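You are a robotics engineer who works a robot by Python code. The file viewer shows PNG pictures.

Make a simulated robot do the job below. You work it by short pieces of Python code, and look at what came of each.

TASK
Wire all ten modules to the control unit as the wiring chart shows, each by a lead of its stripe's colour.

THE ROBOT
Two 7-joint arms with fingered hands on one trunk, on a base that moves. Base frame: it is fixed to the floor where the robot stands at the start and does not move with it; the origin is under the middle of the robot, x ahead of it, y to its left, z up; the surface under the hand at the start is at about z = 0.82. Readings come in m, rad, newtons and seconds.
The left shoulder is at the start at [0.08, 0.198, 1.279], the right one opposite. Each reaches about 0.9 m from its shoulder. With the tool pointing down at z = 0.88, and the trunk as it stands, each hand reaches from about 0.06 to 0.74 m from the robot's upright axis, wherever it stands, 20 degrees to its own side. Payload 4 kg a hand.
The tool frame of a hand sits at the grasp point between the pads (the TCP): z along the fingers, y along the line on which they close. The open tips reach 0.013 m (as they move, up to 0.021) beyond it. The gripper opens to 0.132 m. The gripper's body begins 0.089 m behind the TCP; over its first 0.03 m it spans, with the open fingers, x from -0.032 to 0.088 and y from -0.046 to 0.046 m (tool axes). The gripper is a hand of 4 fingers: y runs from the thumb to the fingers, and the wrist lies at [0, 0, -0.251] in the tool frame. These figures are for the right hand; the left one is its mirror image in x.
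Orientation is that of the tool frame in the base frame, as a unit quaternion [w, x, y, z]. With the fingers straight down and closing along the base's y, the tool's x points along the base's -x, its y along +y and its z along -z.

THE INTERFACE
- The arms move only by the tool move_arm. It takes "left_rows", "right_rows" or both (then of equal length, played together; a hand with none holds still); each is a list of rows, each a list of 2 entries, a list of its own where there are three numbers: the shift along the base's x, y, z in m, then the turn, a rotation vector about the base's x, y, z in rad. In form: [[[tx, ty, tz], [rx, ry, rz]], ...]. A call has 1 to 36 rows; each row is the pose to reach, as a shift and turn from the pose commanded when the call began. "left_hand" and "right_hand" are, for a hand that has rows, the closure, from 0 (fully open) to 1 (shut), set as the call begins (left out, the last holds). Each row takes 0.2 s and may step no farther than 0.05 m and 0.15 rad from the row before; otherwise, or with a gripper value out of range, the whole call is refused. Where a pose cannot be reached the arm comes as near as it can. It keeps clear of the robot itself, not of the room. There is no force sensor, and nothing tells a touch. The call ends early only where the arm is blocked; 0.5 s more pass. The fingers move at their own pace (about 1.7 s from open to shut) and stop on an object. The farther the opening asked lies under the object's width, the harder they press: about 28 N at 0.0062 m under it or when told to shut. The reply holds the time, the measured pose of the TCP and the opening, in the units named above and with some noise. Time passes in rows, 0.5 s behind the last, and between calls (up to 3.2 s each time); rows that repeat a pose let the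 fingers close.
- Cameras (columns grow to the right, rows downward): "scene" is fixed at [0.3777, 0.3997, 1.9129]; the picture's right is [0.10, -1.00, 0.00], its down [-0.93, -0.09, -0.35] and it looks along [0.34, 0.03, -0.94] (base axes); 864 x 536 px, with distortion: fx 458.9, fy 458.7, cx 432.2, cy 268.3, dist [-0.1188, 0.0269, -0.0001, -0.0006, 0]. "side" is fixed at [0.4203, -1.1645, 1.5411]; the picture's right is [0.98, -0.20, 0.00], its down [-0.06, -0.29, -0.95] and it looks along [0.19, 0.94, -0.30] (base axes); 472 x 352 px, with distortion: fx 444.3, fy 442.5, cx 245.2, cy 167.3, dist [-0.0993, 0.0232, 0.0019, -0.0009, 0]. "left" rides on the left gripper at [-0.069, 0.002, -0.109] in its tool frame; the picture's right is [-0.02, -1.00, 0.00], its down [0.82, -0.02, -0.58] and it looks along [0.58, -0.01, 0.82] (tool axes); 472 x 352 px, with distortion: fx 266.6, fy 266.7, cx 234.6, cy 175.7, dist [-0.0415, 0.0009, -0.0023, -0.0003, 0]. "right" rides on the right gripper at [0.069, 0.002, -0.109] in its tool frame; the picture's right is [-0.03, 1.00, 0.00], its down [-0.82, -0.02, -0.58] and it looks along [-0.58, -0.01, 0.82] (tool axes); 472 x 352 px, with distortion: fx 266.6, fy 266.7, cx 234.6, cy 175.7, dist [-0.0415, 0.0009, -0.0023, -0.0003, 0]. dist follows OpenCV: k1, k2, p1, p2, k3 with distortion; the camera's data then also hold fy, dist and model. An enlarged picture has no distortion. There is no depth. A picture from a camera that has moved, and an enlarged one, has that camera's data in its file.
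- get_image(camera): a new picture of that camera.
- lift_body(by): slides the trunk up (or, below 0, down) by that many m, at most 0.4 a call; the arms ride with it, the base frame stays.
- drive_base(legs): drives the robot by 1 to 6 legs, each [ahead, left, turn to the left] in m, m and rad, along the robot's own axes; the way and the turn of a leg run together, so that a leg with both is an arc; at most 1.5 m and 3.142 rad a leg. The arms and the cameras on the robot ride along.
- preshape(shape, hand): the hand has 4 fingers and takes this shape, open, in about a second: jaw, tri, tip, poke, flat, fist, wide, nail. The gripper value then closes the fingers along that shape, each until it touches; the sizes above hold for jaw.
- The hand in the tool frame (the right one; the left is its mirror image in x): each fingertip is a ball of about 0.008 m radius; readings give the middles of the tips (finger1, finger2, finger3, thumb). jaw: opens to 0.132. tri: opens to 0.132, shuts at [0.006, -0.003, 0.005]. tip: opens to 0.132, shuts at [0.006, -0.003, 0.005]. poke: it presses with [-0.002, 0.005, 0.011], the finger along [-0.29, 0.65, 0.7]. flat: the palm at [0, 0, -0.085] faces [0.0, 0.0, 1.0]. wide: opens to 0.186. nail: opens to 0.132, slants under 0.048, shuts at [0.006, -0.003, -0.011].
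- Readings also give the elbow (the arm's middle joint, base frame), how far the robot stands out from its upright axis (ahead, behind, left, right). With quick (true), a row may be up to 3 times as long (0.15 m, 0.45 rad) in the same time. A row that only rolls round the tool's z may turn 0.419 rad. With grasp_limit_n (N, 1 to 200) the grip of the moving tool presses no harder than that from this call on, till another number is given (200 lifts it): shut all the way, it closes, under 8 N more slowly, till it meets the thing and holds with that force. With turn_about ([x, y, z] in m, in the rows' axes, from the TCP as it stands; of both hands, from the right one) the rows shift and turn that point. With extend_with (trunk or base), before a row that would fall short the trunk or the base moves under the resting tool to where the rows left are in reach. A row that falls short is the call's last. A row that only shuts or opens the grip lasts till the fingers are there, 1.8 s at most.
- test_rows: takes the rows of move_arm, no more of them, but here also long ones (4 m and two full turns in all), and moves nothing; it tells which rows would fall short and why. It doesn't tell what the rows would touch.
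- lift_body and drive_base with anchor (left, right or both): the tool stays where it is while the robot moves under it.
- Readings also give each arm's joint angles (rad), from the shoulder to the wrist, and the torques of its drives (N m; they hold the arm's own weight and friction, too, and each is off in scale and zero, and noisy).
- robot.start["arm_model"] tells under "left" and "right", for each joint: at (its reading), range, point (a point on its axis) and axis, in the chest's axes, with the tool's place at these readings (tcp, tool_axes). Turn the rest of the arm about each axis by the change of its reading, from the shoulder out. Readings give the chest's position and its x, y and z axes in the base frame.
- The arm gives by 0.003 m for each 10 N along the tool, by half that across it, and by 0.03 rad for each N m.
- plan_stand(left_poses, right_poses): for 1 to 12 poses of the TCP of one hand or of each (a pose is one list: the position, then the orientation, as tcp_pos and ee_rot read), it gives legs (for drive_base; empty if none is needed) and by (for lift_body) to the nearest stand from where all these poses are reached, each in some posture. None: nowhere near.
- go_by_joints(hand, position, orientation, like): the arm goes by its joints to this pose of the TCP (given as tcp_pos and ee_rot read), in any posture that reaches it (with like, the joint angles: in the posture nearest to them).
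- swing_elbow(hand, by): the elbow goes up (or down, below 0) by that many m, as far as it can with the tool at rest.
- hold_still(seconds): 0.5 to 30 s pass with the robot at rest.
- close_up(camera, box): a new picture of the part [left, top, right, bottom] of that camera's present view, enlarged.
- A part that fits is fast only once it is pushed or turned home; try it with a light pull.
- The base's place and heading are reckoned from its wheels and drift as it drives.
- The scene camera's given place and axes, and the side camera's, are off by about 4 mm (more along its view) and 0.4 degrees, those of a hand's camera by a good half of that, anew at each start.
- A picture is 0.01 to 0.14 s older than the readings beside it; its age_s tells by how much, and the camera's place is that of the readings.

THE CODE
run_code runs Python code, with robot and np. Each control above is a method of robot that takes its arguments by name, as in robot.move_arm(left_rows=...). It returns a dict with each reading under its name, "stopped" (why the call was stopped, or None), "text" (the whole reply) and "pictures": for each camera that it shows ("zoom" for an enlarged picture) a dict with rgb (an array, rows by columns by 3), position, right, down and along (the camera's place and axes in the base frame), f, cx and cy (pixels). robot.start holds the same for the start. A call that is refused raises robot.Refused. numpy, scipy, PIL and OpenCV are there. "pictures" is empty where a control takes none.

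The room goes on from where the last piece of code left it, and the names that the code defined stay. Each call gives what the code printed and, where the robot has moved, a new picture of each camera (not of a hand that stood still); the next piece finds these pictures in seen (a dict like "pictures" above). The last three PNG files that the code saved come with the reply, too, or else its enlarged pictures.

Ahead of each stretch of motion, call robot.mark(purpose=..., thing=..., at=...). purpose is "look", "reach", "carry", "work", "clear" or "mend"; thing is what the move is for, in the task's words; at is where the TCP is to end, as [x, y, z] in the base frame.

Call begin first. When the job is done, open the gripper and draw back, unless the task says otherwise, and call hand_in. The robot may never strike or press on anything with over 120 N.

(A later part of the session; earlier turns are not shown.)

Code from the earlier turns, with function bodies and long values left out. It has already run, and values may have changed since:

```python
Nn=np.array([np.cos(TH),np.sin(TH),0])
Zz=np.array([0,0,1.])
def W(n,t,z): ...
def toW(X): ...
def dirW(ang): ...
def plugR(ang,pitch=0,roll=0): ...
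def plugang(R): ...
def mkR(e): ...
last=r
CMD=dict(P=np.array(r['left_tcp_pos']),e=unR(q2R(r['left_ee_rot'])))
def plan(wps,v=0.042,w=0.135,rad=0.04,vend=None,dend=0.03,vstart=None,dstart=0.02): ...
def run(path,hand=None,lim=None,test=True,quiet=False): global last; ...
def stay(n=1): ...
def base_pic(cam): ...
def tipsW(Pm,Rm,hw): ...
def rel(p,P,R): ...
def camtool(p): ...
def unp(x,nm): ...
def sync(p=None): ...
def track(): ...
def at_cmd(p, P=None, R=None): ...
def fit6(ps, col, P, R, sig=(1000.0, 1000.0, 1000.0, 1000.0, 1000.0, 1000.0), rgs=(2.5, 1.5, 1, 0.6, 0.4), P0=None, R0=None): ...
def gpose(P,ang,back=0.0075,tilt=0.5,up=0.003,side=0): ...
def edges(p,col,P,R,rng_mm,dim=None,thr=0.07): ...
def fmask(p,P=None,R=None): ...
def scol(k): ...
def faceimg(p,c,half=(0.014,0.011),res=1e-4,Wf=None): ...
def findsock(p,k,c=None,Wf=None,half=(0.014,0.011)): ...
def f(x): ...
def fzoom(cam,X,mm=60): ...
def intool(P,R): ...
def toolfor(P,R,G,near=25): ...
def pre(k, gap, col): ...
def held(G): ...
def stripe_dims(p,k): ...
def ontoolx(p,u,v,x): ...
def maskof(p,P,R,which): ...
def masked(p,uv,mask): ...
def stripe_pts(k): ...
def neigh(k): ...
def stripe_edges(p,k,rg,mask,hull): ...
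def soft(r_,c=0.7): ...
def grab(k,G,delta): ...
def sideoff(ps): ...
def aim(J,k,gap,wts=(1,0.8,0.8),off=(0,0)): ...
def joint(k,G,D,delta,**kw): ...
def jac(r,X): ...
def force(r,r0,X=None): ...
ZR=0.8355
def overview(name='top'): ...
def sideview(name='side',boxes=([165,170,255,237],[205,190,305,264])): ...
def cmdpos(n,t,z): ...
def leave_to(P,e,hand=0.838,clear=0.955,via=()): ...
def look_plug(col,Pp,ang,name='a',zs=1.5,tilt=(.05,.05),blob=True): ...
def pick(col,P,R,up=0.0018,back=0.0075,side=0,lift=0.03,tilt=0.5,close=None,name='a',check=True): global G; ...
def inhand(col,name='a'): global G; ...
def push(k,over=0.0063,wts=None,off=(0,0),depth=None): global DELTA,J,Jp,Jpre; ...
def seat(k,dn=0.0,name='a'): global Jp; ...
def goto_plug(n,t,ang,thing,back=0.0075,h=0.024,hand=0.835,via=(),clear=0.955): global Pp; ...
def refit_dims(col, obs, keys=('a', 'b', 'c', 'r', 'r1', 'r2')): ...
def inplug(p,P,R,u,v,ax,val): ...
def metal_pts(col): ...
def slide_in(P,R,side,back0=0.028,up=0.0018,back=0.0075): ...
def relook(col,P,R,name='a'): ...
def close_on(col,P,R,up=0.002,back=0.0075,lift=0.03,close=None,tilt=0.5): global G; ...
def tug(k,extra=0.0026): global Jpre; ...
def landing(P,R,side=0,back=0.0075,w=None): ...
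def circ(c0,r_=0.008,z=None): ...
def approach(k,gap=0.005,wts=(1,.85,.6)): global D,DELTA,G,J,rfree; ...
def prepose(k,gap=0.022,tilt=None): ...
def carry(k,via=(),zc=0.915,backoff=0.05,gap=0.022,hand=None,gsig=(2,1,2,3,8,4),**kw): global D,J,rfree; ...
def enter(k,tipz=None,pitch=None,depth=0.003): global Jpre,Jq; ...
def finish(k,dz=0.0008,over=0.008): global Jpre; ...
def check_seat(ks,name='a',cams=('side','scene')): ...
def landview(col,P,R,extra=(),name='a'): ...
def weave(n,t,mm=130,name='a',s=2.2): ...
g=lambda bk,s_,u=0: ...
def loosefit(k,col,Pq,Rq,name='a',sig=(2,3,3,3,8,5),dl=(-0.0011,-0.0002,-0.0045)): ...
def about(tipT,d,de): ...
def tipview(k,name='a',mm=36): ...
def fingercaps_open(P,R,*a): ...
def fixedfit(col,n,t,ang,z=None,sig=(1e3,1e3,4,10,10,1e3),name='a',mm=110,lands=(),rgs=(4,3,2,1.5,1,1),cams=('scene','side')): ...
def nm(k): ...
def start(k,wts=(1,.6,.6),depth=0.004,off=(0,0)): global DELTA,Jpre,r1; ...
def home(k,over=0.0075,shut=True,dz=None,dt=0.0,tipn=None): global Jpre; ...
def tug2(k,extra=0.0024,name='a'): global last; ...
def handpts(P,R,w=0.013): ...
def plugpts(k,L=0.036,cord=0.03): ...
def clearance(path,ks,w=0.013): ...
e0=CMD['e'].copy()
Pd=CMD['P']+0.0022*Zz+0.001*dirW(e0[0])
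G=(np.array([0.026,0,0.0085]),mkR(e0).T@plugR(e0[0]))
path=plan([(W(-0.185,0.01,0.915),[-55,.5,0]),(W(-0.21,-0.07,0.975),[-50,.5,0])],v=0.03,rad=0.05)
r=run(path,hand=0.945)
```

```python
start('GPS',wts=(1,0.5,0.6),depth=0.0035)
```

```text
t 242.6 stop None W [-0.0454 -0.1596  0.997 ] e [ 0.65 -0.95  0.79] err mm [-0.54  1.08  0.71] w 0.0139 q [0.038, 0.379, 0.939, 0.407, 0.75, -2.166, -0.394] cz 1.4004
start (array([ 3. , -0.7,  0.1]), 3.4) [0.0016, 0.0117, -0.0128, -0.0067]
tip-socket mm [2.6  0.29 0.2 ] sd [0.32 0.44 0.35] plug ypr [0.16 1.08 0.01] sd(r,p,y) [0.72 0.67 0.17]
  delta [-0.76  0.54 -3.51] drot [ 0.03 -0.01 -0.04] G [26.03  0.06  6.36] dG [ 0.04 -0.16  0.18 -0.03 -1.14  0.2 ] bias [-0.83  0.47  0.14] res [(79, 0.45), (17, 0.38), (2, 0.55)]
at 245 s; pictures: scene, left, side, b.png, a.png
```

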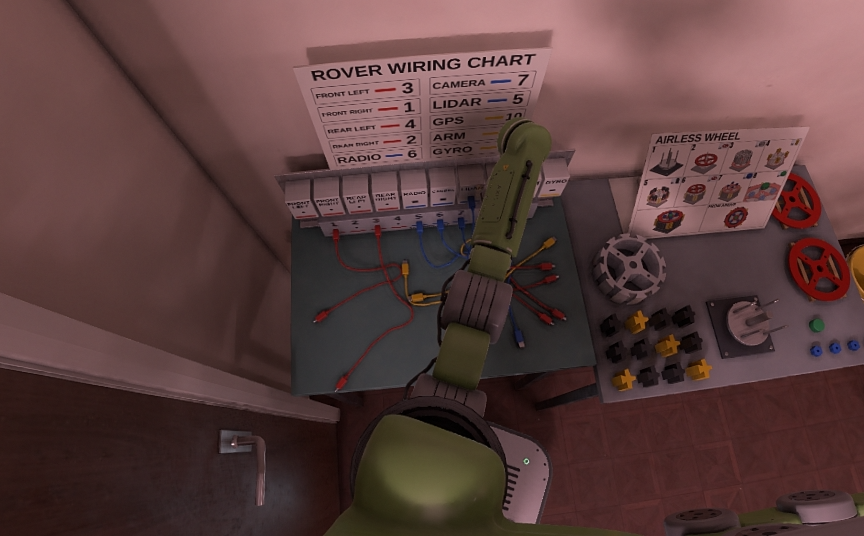

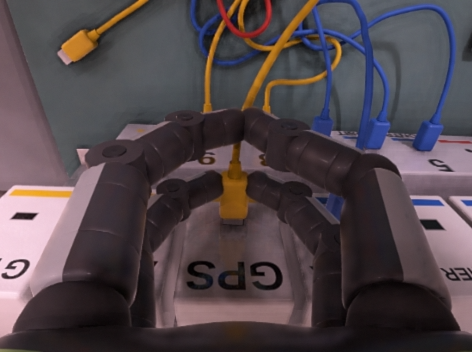

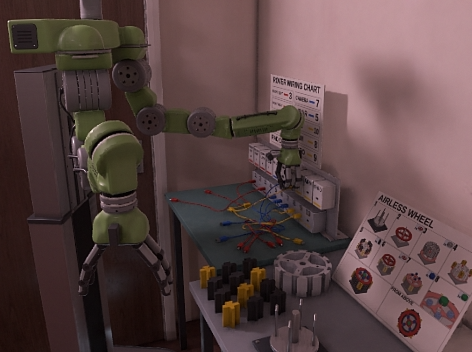

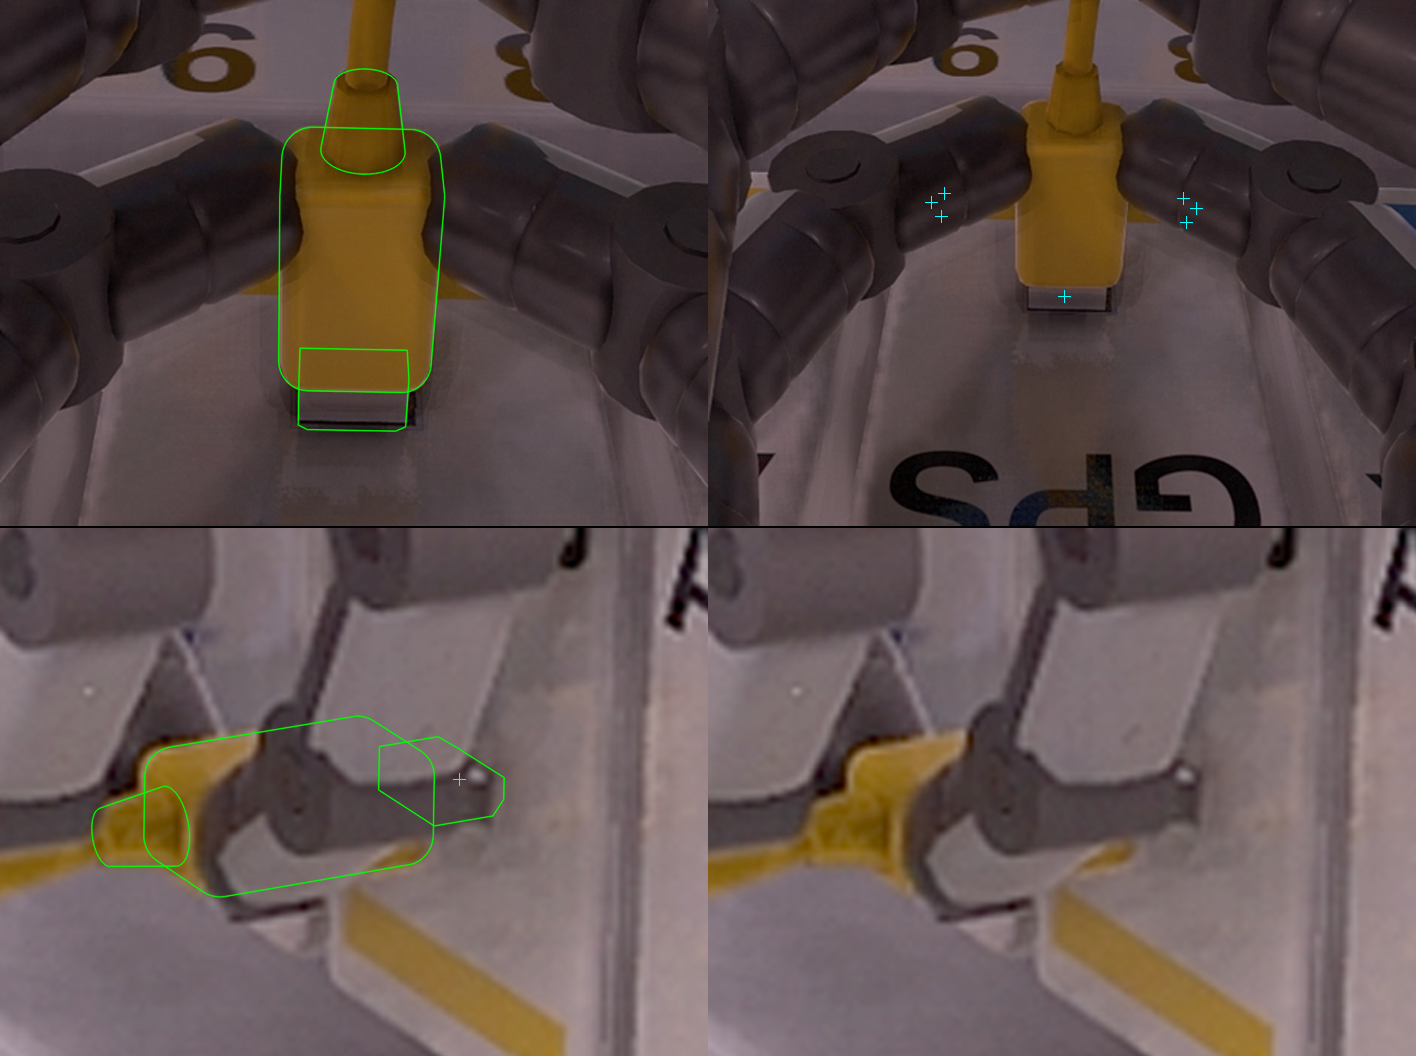

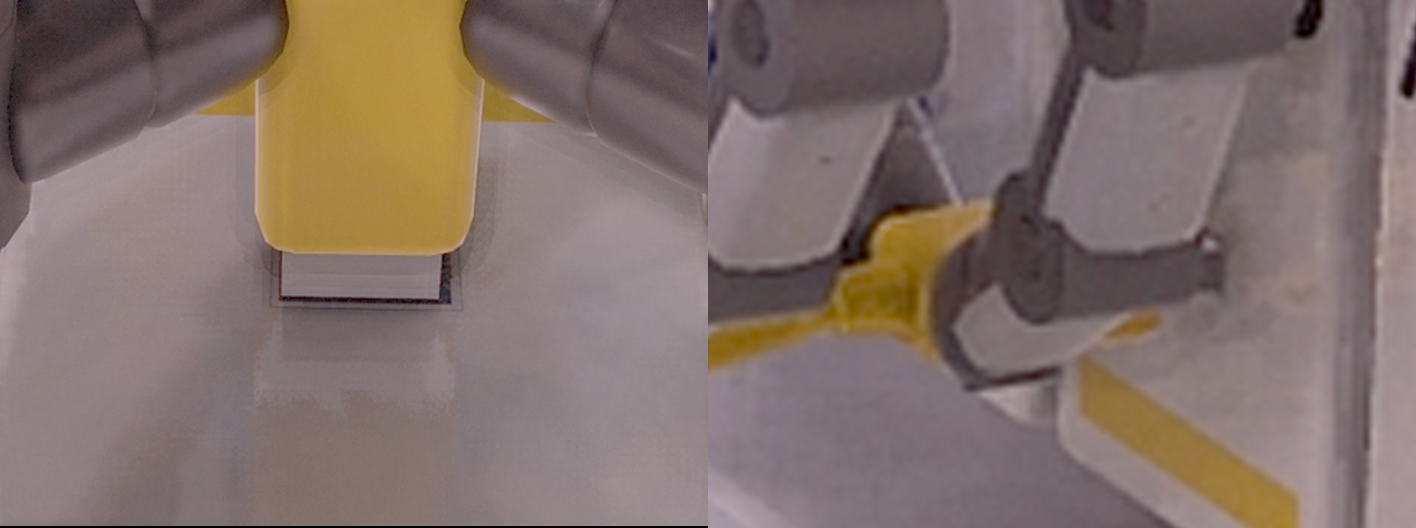

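```python
home('GPS',tipn=0.0018,dt=0.0003,shut=False,over=0.008);tipview('GPS','b',mm=50)
```

```text
t 246.7 stop None W [-0.0376 -0.1596  0.9969] e [ 0.54 -1.08  0.69] err mm [-6.86  0.74  0.35] w 0.0139 q [0.049, 0.459, 0.846, 0.398, 0.742, -2.149, -0.417] cz 1.4
dz 0.3 d 14.2 push (array([16.2, -1.2, -0.6]), 4.9) [0.0016, 0.0117, -0.0128, -0.0067]
tip-socket mm [9.46 0.49 0.21] sd [0.33 0.44 0.41] plug ypr [0.11 0.9  0.12] sd(r,p,y) [0.7  0.78 0.16]
  delta [-6.82  0.27 -4.22] drot [ 0.02  0.27 -0.09] G [24.77 -0.17  5.95] dG [-0.06 -0.23 -0.41  0.1  -0.67  0.2 ] bias [-0.6   0.26  0.18] res [(81, 0.5), (16, 0.27), (2, 0.89)]
at 249 s; pictures: scene, left, side, a.png, b.png
```

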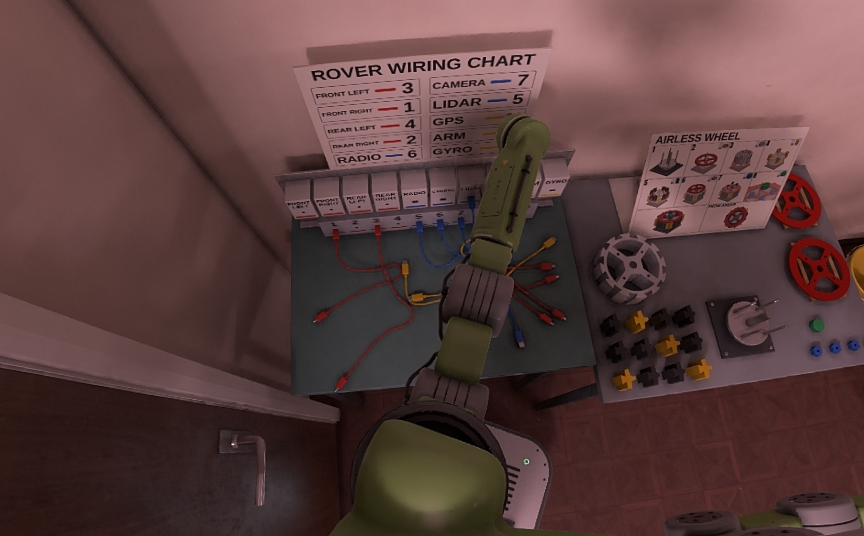

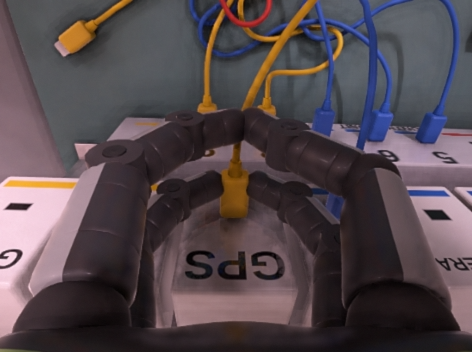

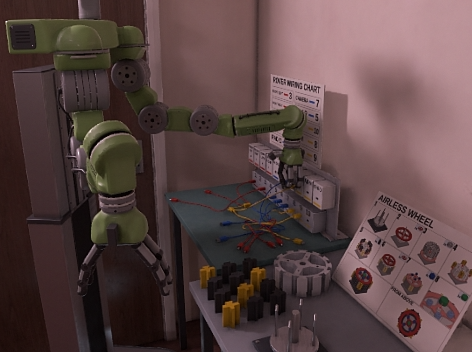

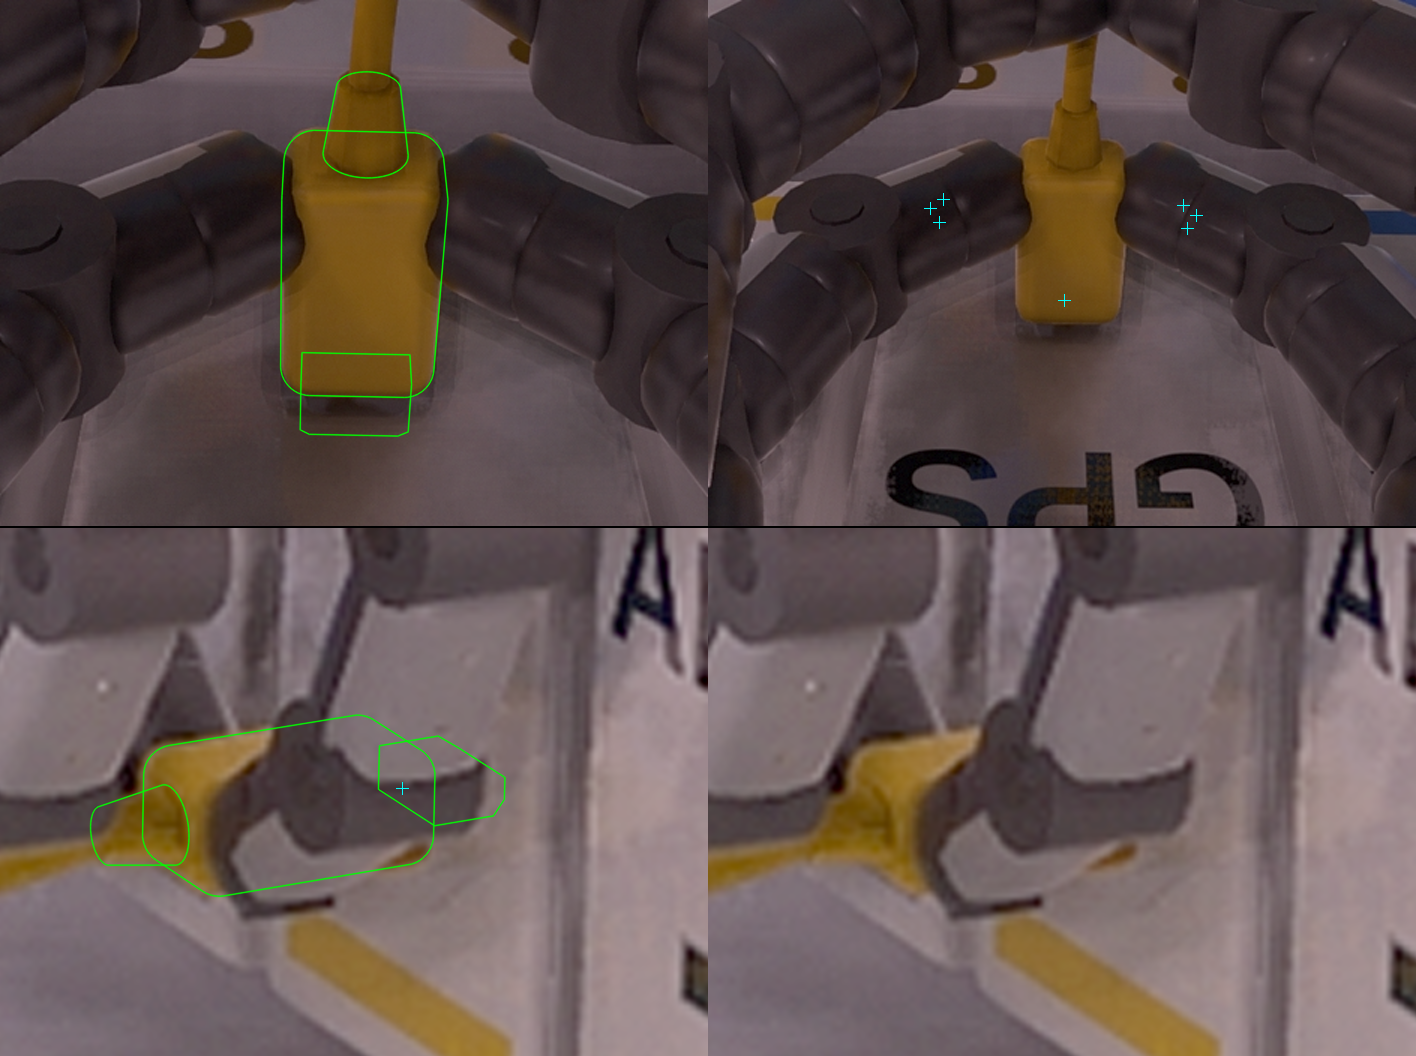

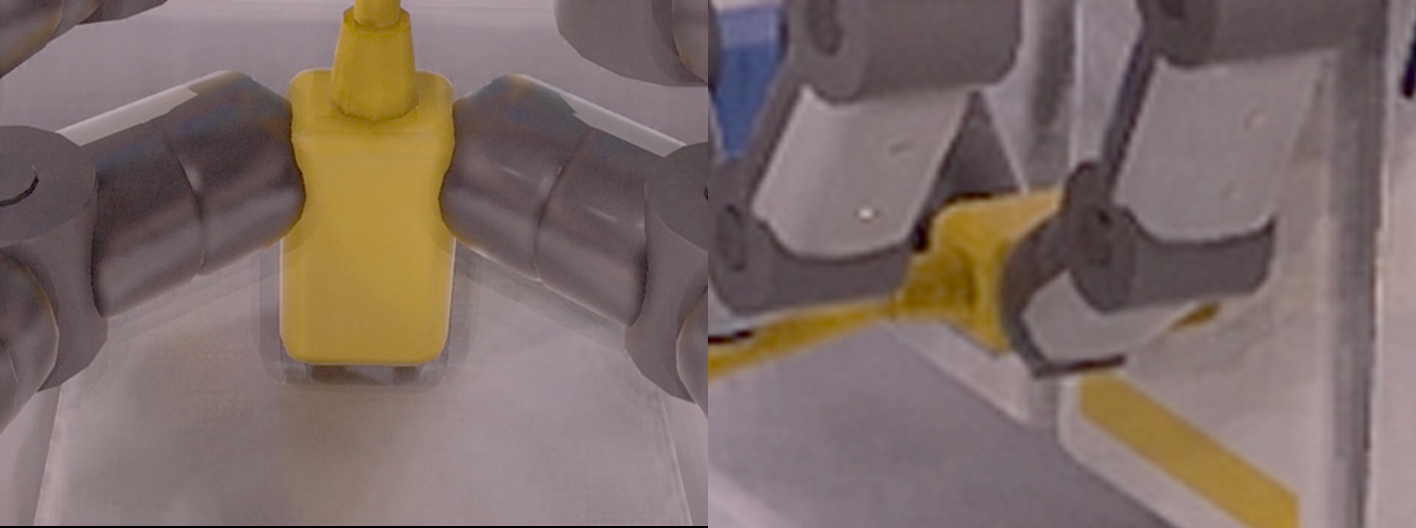

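```python
tug2('GPS',name='b'); weave(-0.17,0.03,150,s=1.6)
```

```text
t 251.2 stop None W [-0.0391 -0.1589  0.9967] e [ 0.54 -0.85  0.66] err mm [0.86 1.45 0.15] w 0.0137 q [0.044, 0.401, 0.908, 0.421, 0.75, -2.166, -0.398] cz 1.4005
pull 9.2 (array([-6.9,  0.1,  2.9]), 2.2)
at 253 s; pictures: scene, side, b.png, a.png, a2.png
```

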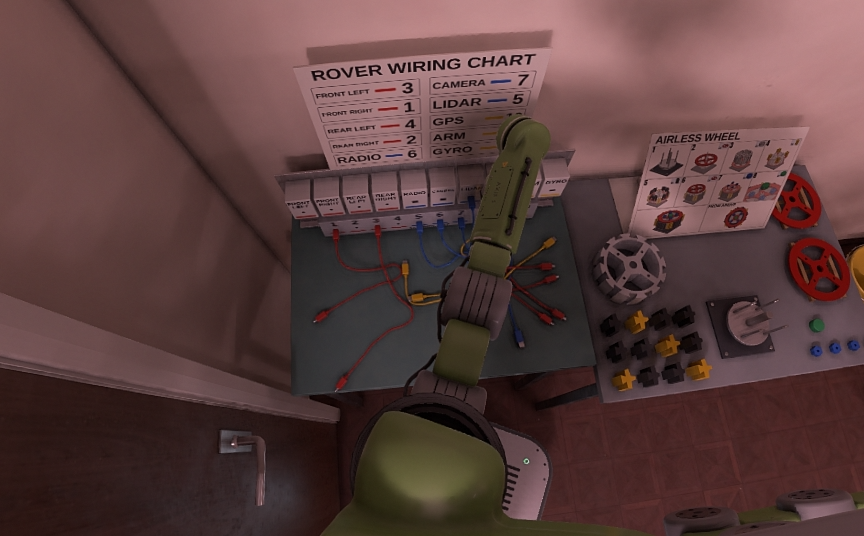

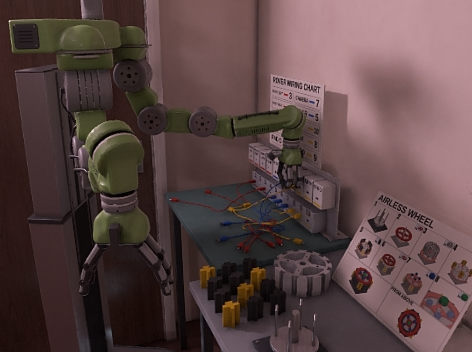

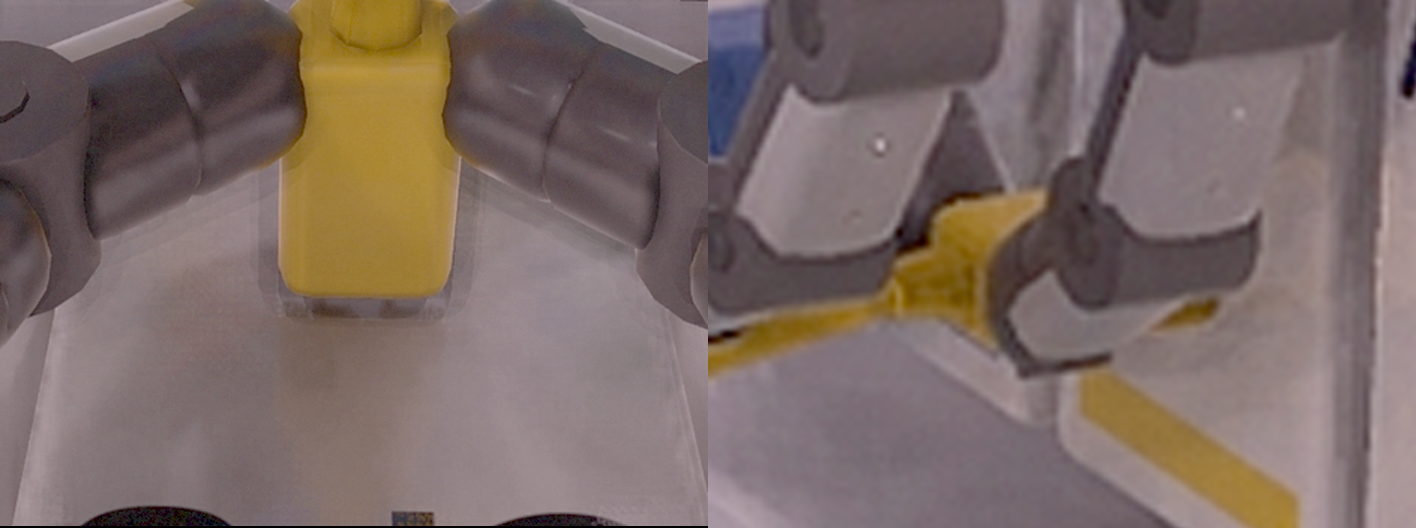

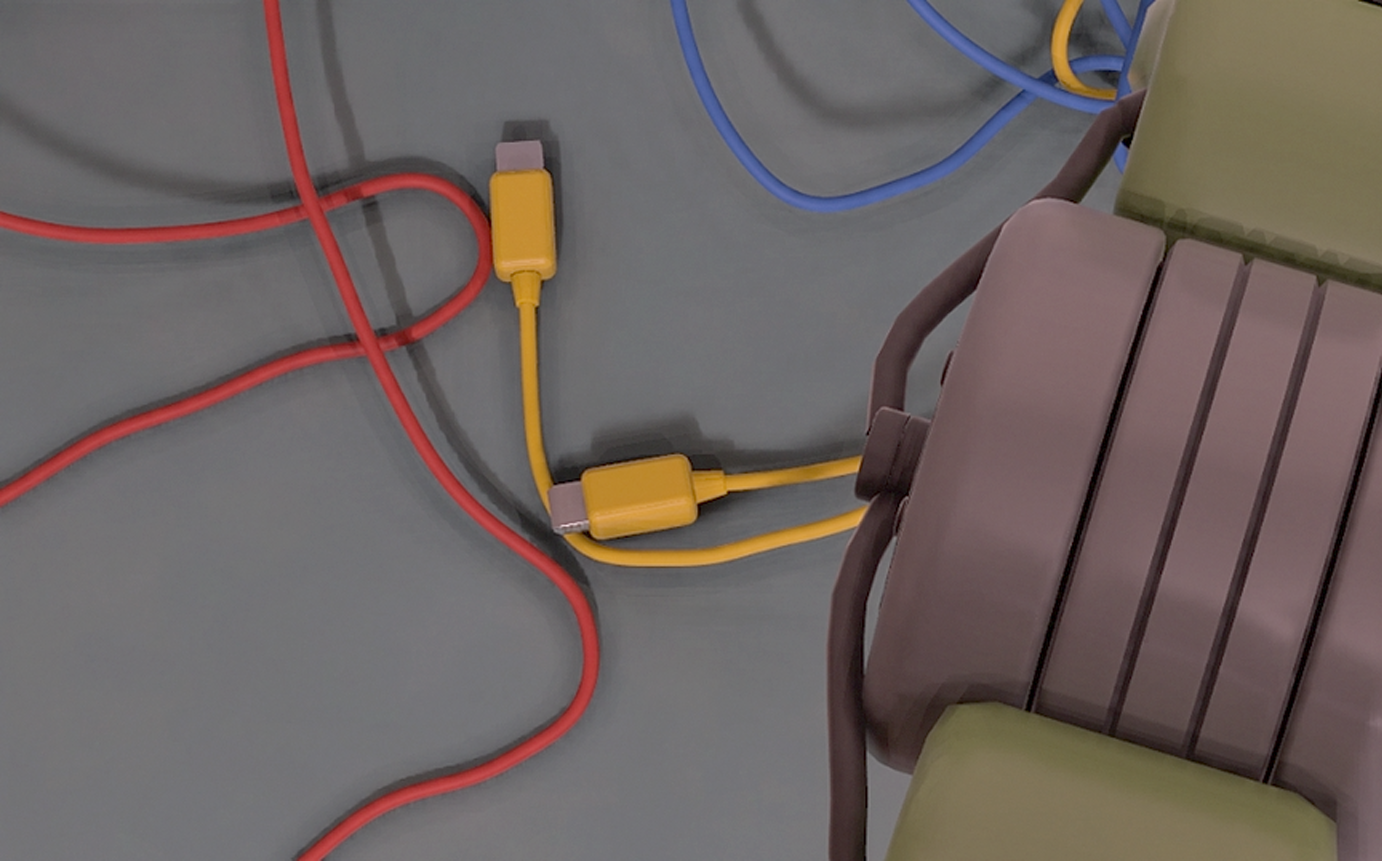

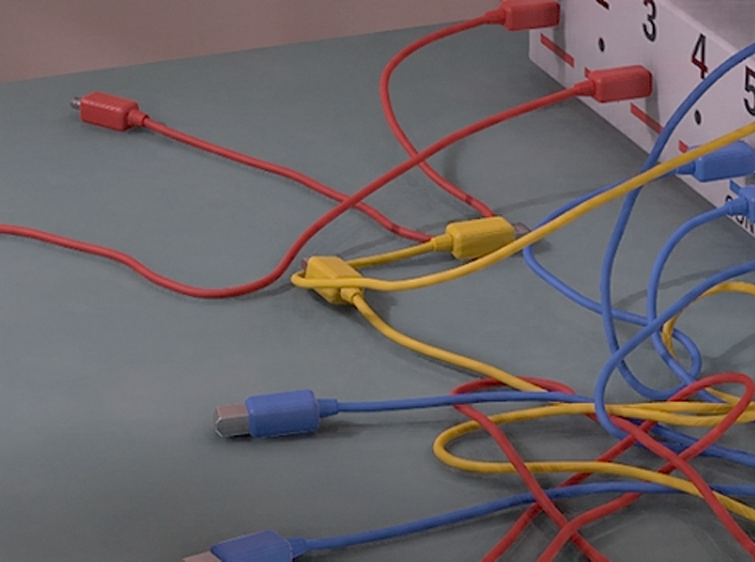

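```python
def go_to(Pg,eg,thing,via=(),h=0.026,hand=0.84,rise=0.03,chk=(),top=0.06):
    c=toW(CMD['P']);e0=CMD['e'].copy()
    wps=[(CMD['P']+0.014*Zz-0.005*Nn,e0),(W(c[0]-0.03,c[1],c[2]+rise),e0)]+list(via)+[(Pg+top*Zz,eg),(Pg+h*Zz,eg)]
    path=np.r_[stay(2),plan(wps,rad=0.05,vstart=0.012,dstart=0.012,vend=0.015)];print(len(path),'rows',clearance(path[5:],chk,0.019) if chk else '')
    robot.mark(purpose='clear',thing='the seated plug',at=path[min(5,len(path)-1),:3].tolist())
    robot.mark(purpose='reach',thing=thing,at=Pg.tolist())
    return run(path,hand=hand)
DELTA=np.array([-0.0008,0.0,-0.0033])
P1,R1_=fixedfit('y',-0.107,0.07,0,sig=(1e3,1e3,1,2,2,1e3),name='b',lands=[(0.0075,-0.002)],mm=150)
n_,t_,_=toW(P1);Pp=cmdpos(n_,t_,ZR+0.0065);a_=plugang(R1_)[0];Pg,eg=gpose(Pp,a_,up=0.002,back=0.0075)
go_to(Pg,eg,'yellow plug for port 10',via=[(W(-0.10,-0.07,1.035),eg),(W(-0.125,0.065,1.0),eg)],rise=0.035,chk=['LIDAR',3,5])
Py,Ry=look_plug('y',Pp,a_);landview('y',Py,Ry,name='c')
```

```text
[-0.1077  0.071   0.8428] [-1.4 -0.9  2.2] {'med': 0.35, 'n': 156, 'sd': [0.14, 0.09, 0.2, 1.39, 0.93, 0.43]}
16 rows {'LIDAR': (np.float64(28.0), 0), 3: (np.float64(42.4), 10), 5: (np.float64(40.3), 10)}
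t 260.7 stop None W [-0.1328  0.0727  0.8775] e [-1.3   0.57 -0.05] err mm [-0.43  1.11 -0.64] w 0.0203 q [0.499, -0.267, 1.018, 0.902, 0.674, -2.018, -0.97] cz 1.4
plug [-0.1058  0.0711  0.8464] [-2.03  0.01 -0.  ] {'med': 0.46, 'n': 134, 'sd': [0.22, 0.02, 0.29, 0.05, 0.05, 0.13]}
at 261 s; pictures: scene, left, side, b.png, a.png, c.png
```

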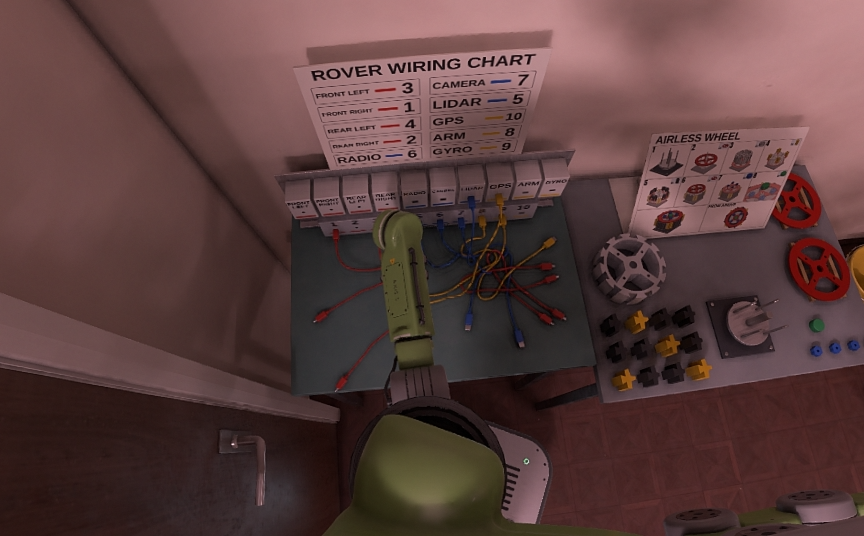

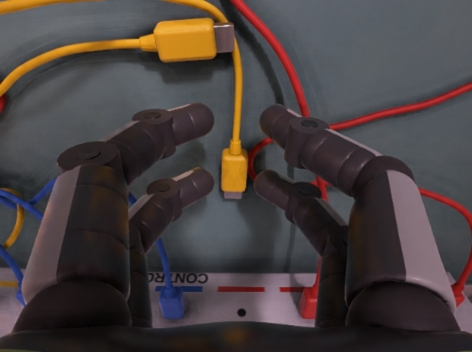

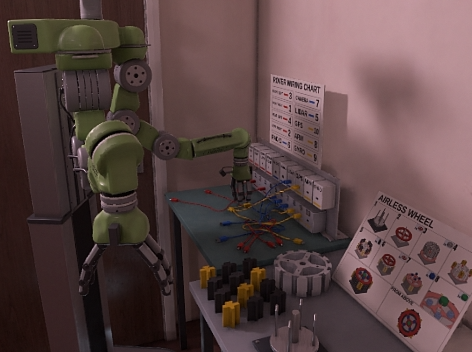

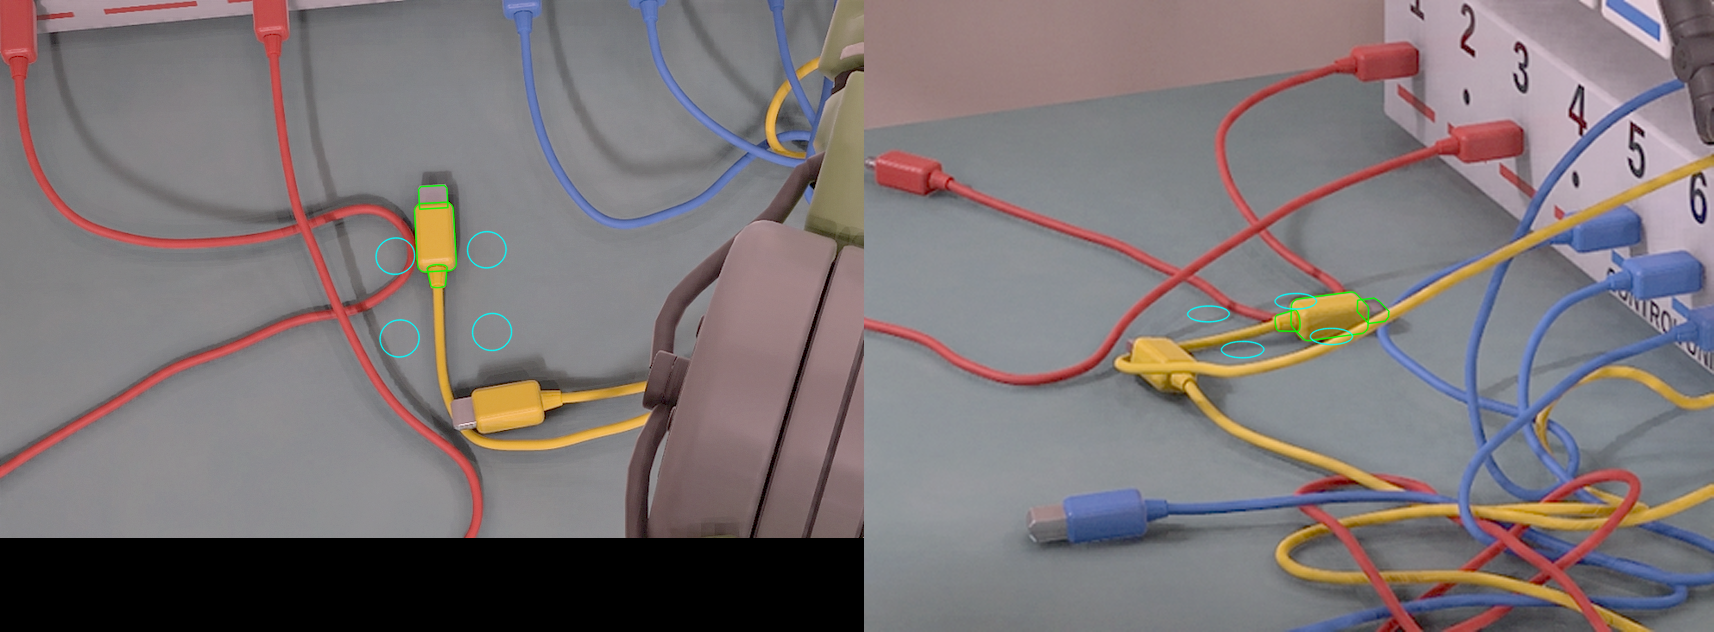

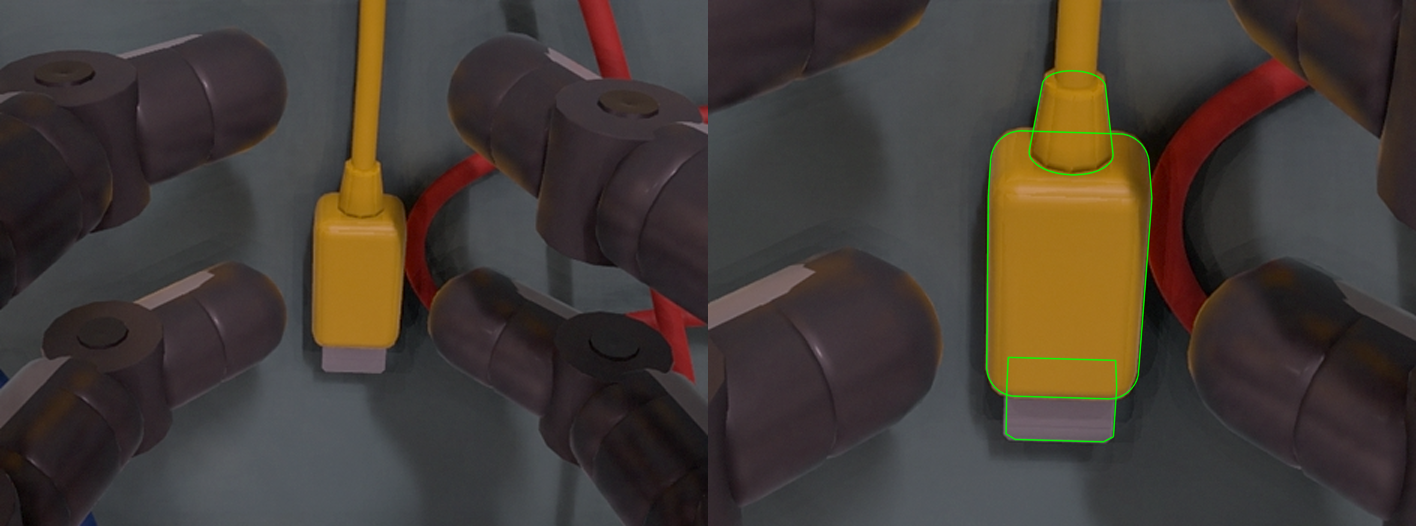

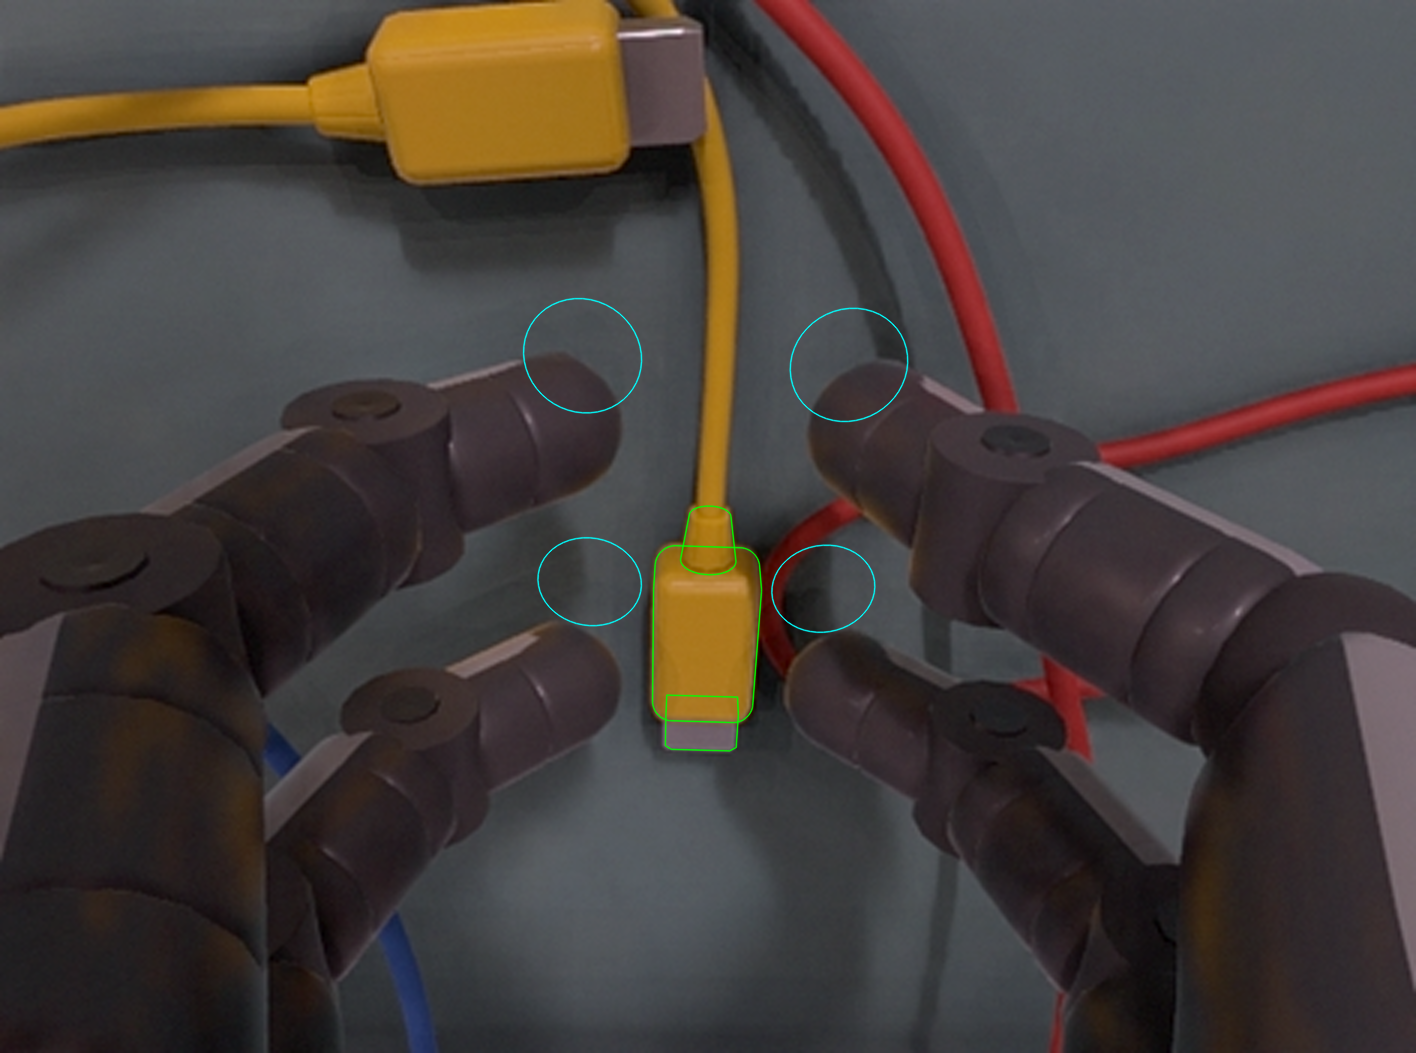

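```python
Pg,eg=gpose(Py,-2,back=0.0065,up=0.0012,side=0.0);r0=last
r=run(plan([(Pg+0.014*Zz,eg),(Pg,eg)],v=0.009,vend=0.005,dend=0.006,rad=0.006));print('down',force(r,r0,Pg))
Py,Ry=relook('y',Py,Ry)
```

```text
t 262.1 stop None W [-0.132   0.0738  0.8551] e [-1.88  0.47  0.08] err mm [-1.68  1.8   2.66] w 0.0207 q [0.497, -0.222, 0.942, 0.874, 0.627, -1.932, -1.023] cz 1.4006
down (array([ 1. , -1. , -5.4]), 2.4)
pinch in plug [-4.93 -0.45  3.55] [-0.1073  0.0712  0.8442] [-6.8  1.3  0.1] {'med': 0.48, 'n': 130, 'sd': [0.27, 0.03, 0.35, 0.27, 0.72, 0.15]}
at 262 s; pictures: scene, left, side, a.png
```

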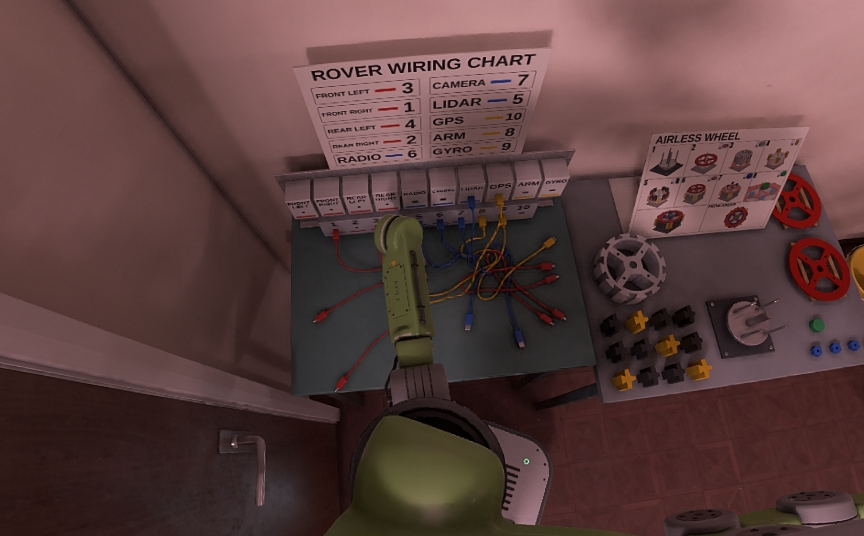

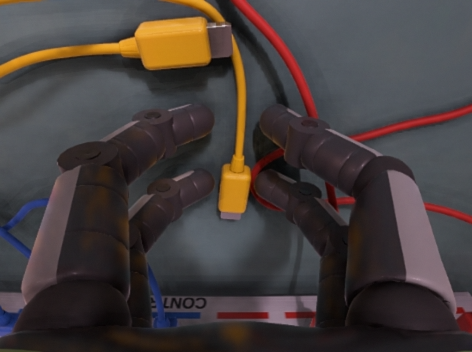

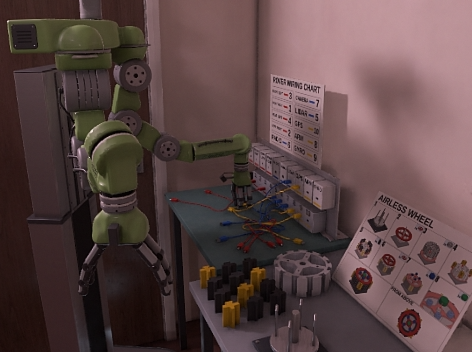

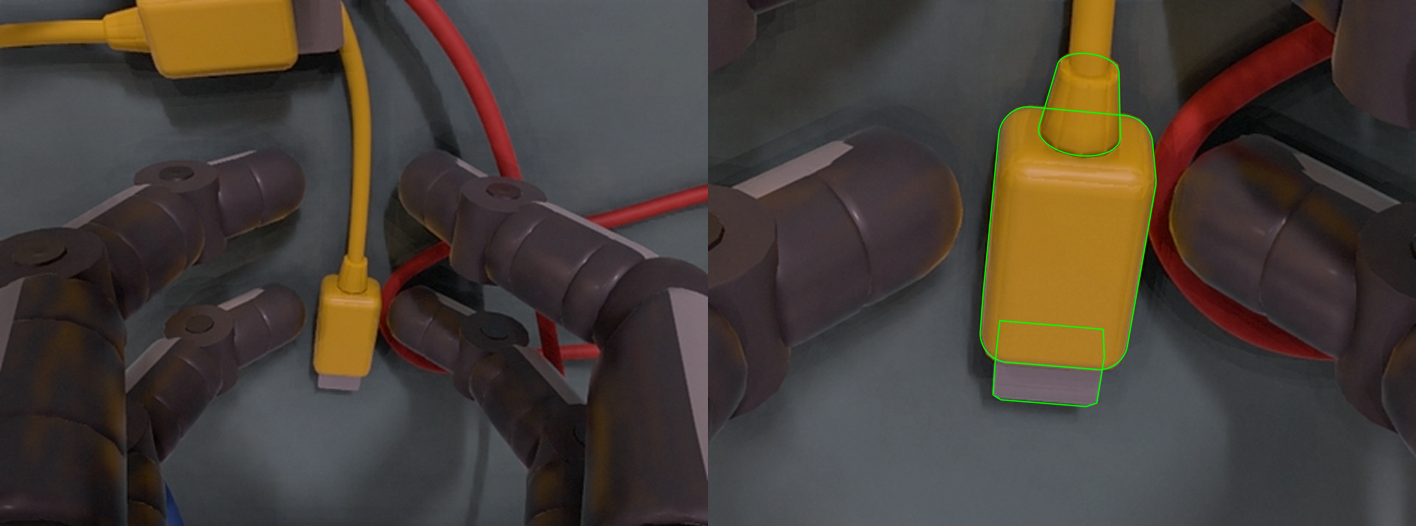

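```python
def shut_lift(col,P,R,thing,dz=0.0006,back=0.0075,lift=0.02,maxd=0.002,hand=1.0,dyaw=3):
    global G
    a=plugang(R)[0];e=CMD['e'].copy();e[0]+=np.clip((a-e[0]+180)%360-180,-dyaw,dyaw)
    Pg,_=gpose(P,e[0],back=back,tilt=e[1]);d=Pg-CMD['P'];d[2]=0;d*=min(1,maxd/(np.linalg.norm(d)+1e-9));Pd=CMD['P']+d+dz*Zz
    G=((mkR(e).T@(P-Pd))*[1,0,1]-[0,0,0.001],mkR(e).T@plugR(e[0]))
    robot.mark(purpose='carry',thing=thing,at=(Pd+lift*Zz).tolist())
    r=run(np.r_[np.tile(np.r_[Pd,e],(3,1)),[np.r_[Pd+lift*u*Zz,e] for u in (0.25,0.7,1)]],hand=hand);inhand(col)
shut_lift('y',Py,Ry,'yellow plug to port 10',lift=0.016)
```

```text
t 263.8 stop None W [-0.1331  0.0742  0.8688] e [-5.21  0.34 -0.13] err mm [-1.01  1.17 -0.24] w 0.0 q [0.503, -0.251, 0.986, 0.897, 0.66, -1.99, -1.056] cz 1.4009
G [24.37  0.95  6.77] ypr [-1.25 10.89 -1.18] {'med': 0.35, 'n': 83, 'sd': [0.39, 0.05, 0.52, 1.03, 2.05, 0.26]} [[-0.0181, 0.0049, 0.0062], [0.0176, 0.0142, 0.0052], [0.0179, -0.0124, 0.0051], [-0.0185, -0.0009, 0.0049]]
at 264 s; pictures: scene, left, side, a.png
```

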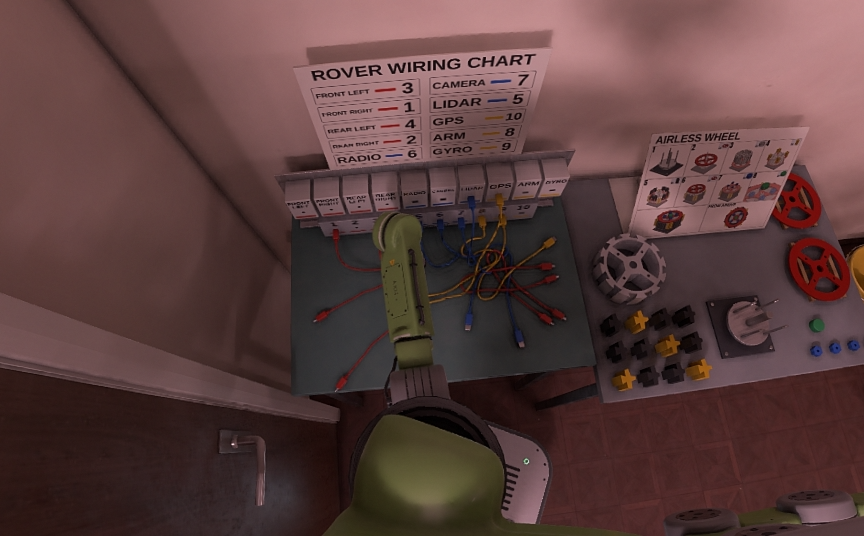

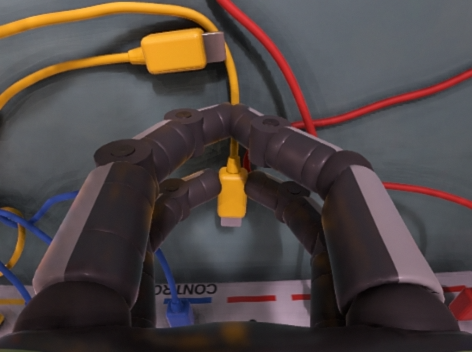

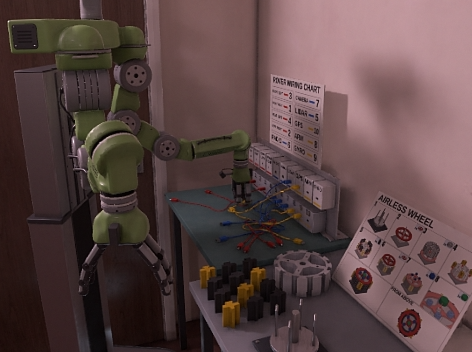

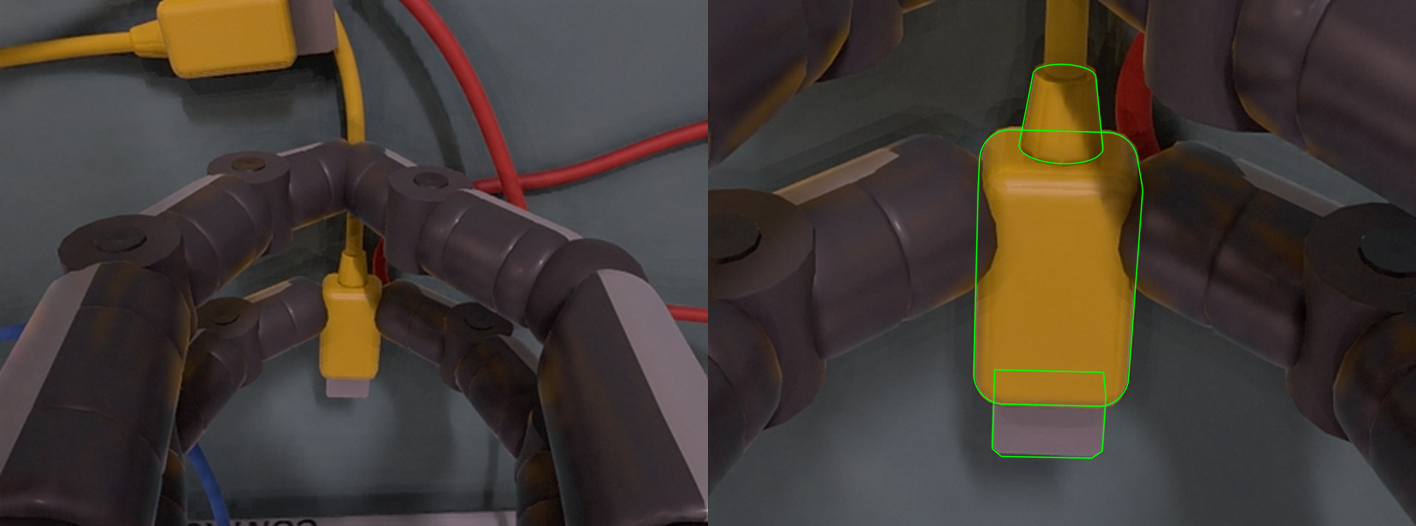

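```python
robot.mark(purpose='carry',thing='yellow plug to port 10',at=prepose(10)[0].tolist())
path=plan([(W(-0.15,0.085,0.893),[-8,.5,0]),(W(-0.235,0.10,0.92),[-20,.5,0]),(W(-0.265,0.03,1.0),[-30,.5,0]),(W(-0.225,-0.12,1.035),[-25,.5,0])],v=0.036,rad=0.04,vstart=0.015);print(len(path))
r=run(path,hand=0.945);print(r['left_fingertips']);inhand('y',None);sideview(boxes=([165,160,265,234],[205,180,305,254]))
```

```text
14
left hand would fall short: row 9, 10, 11, 12, 13, 14 (row 9: the arm would meet the robot's body; short by 0.008 m and 0.0 rad; another posture of the arm reaches the last pose; with extend_with the robot looks for a place from which the rows are in reach)
left fingertips at the last pose, as now bent (base frame): [[0.665, 0.295, 1.029], [0.698, 0.278, 1.03], [0.704, 0.303, 1.03], [0.665, 0.301, 1.031]]
Traceback (most recent call last):
  File "code140", line 3, in <module>
    r=run(path,hand=0.945);print(r['left_fingertips']);inhand('y',None);sideview(boxes=([165,160,265,234],[205,180,305,254]))
  File "code17", line 40, in run
    if 'every row is in reach' not in t: print(t); raise RuntimeError('not in reach')
                                                   ^^^^^^^^^^^^^^^^^^^^^^^^^^^^^^^^^^
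RuntimeError: not in reach
at 264 s; pictures: scene, side
```

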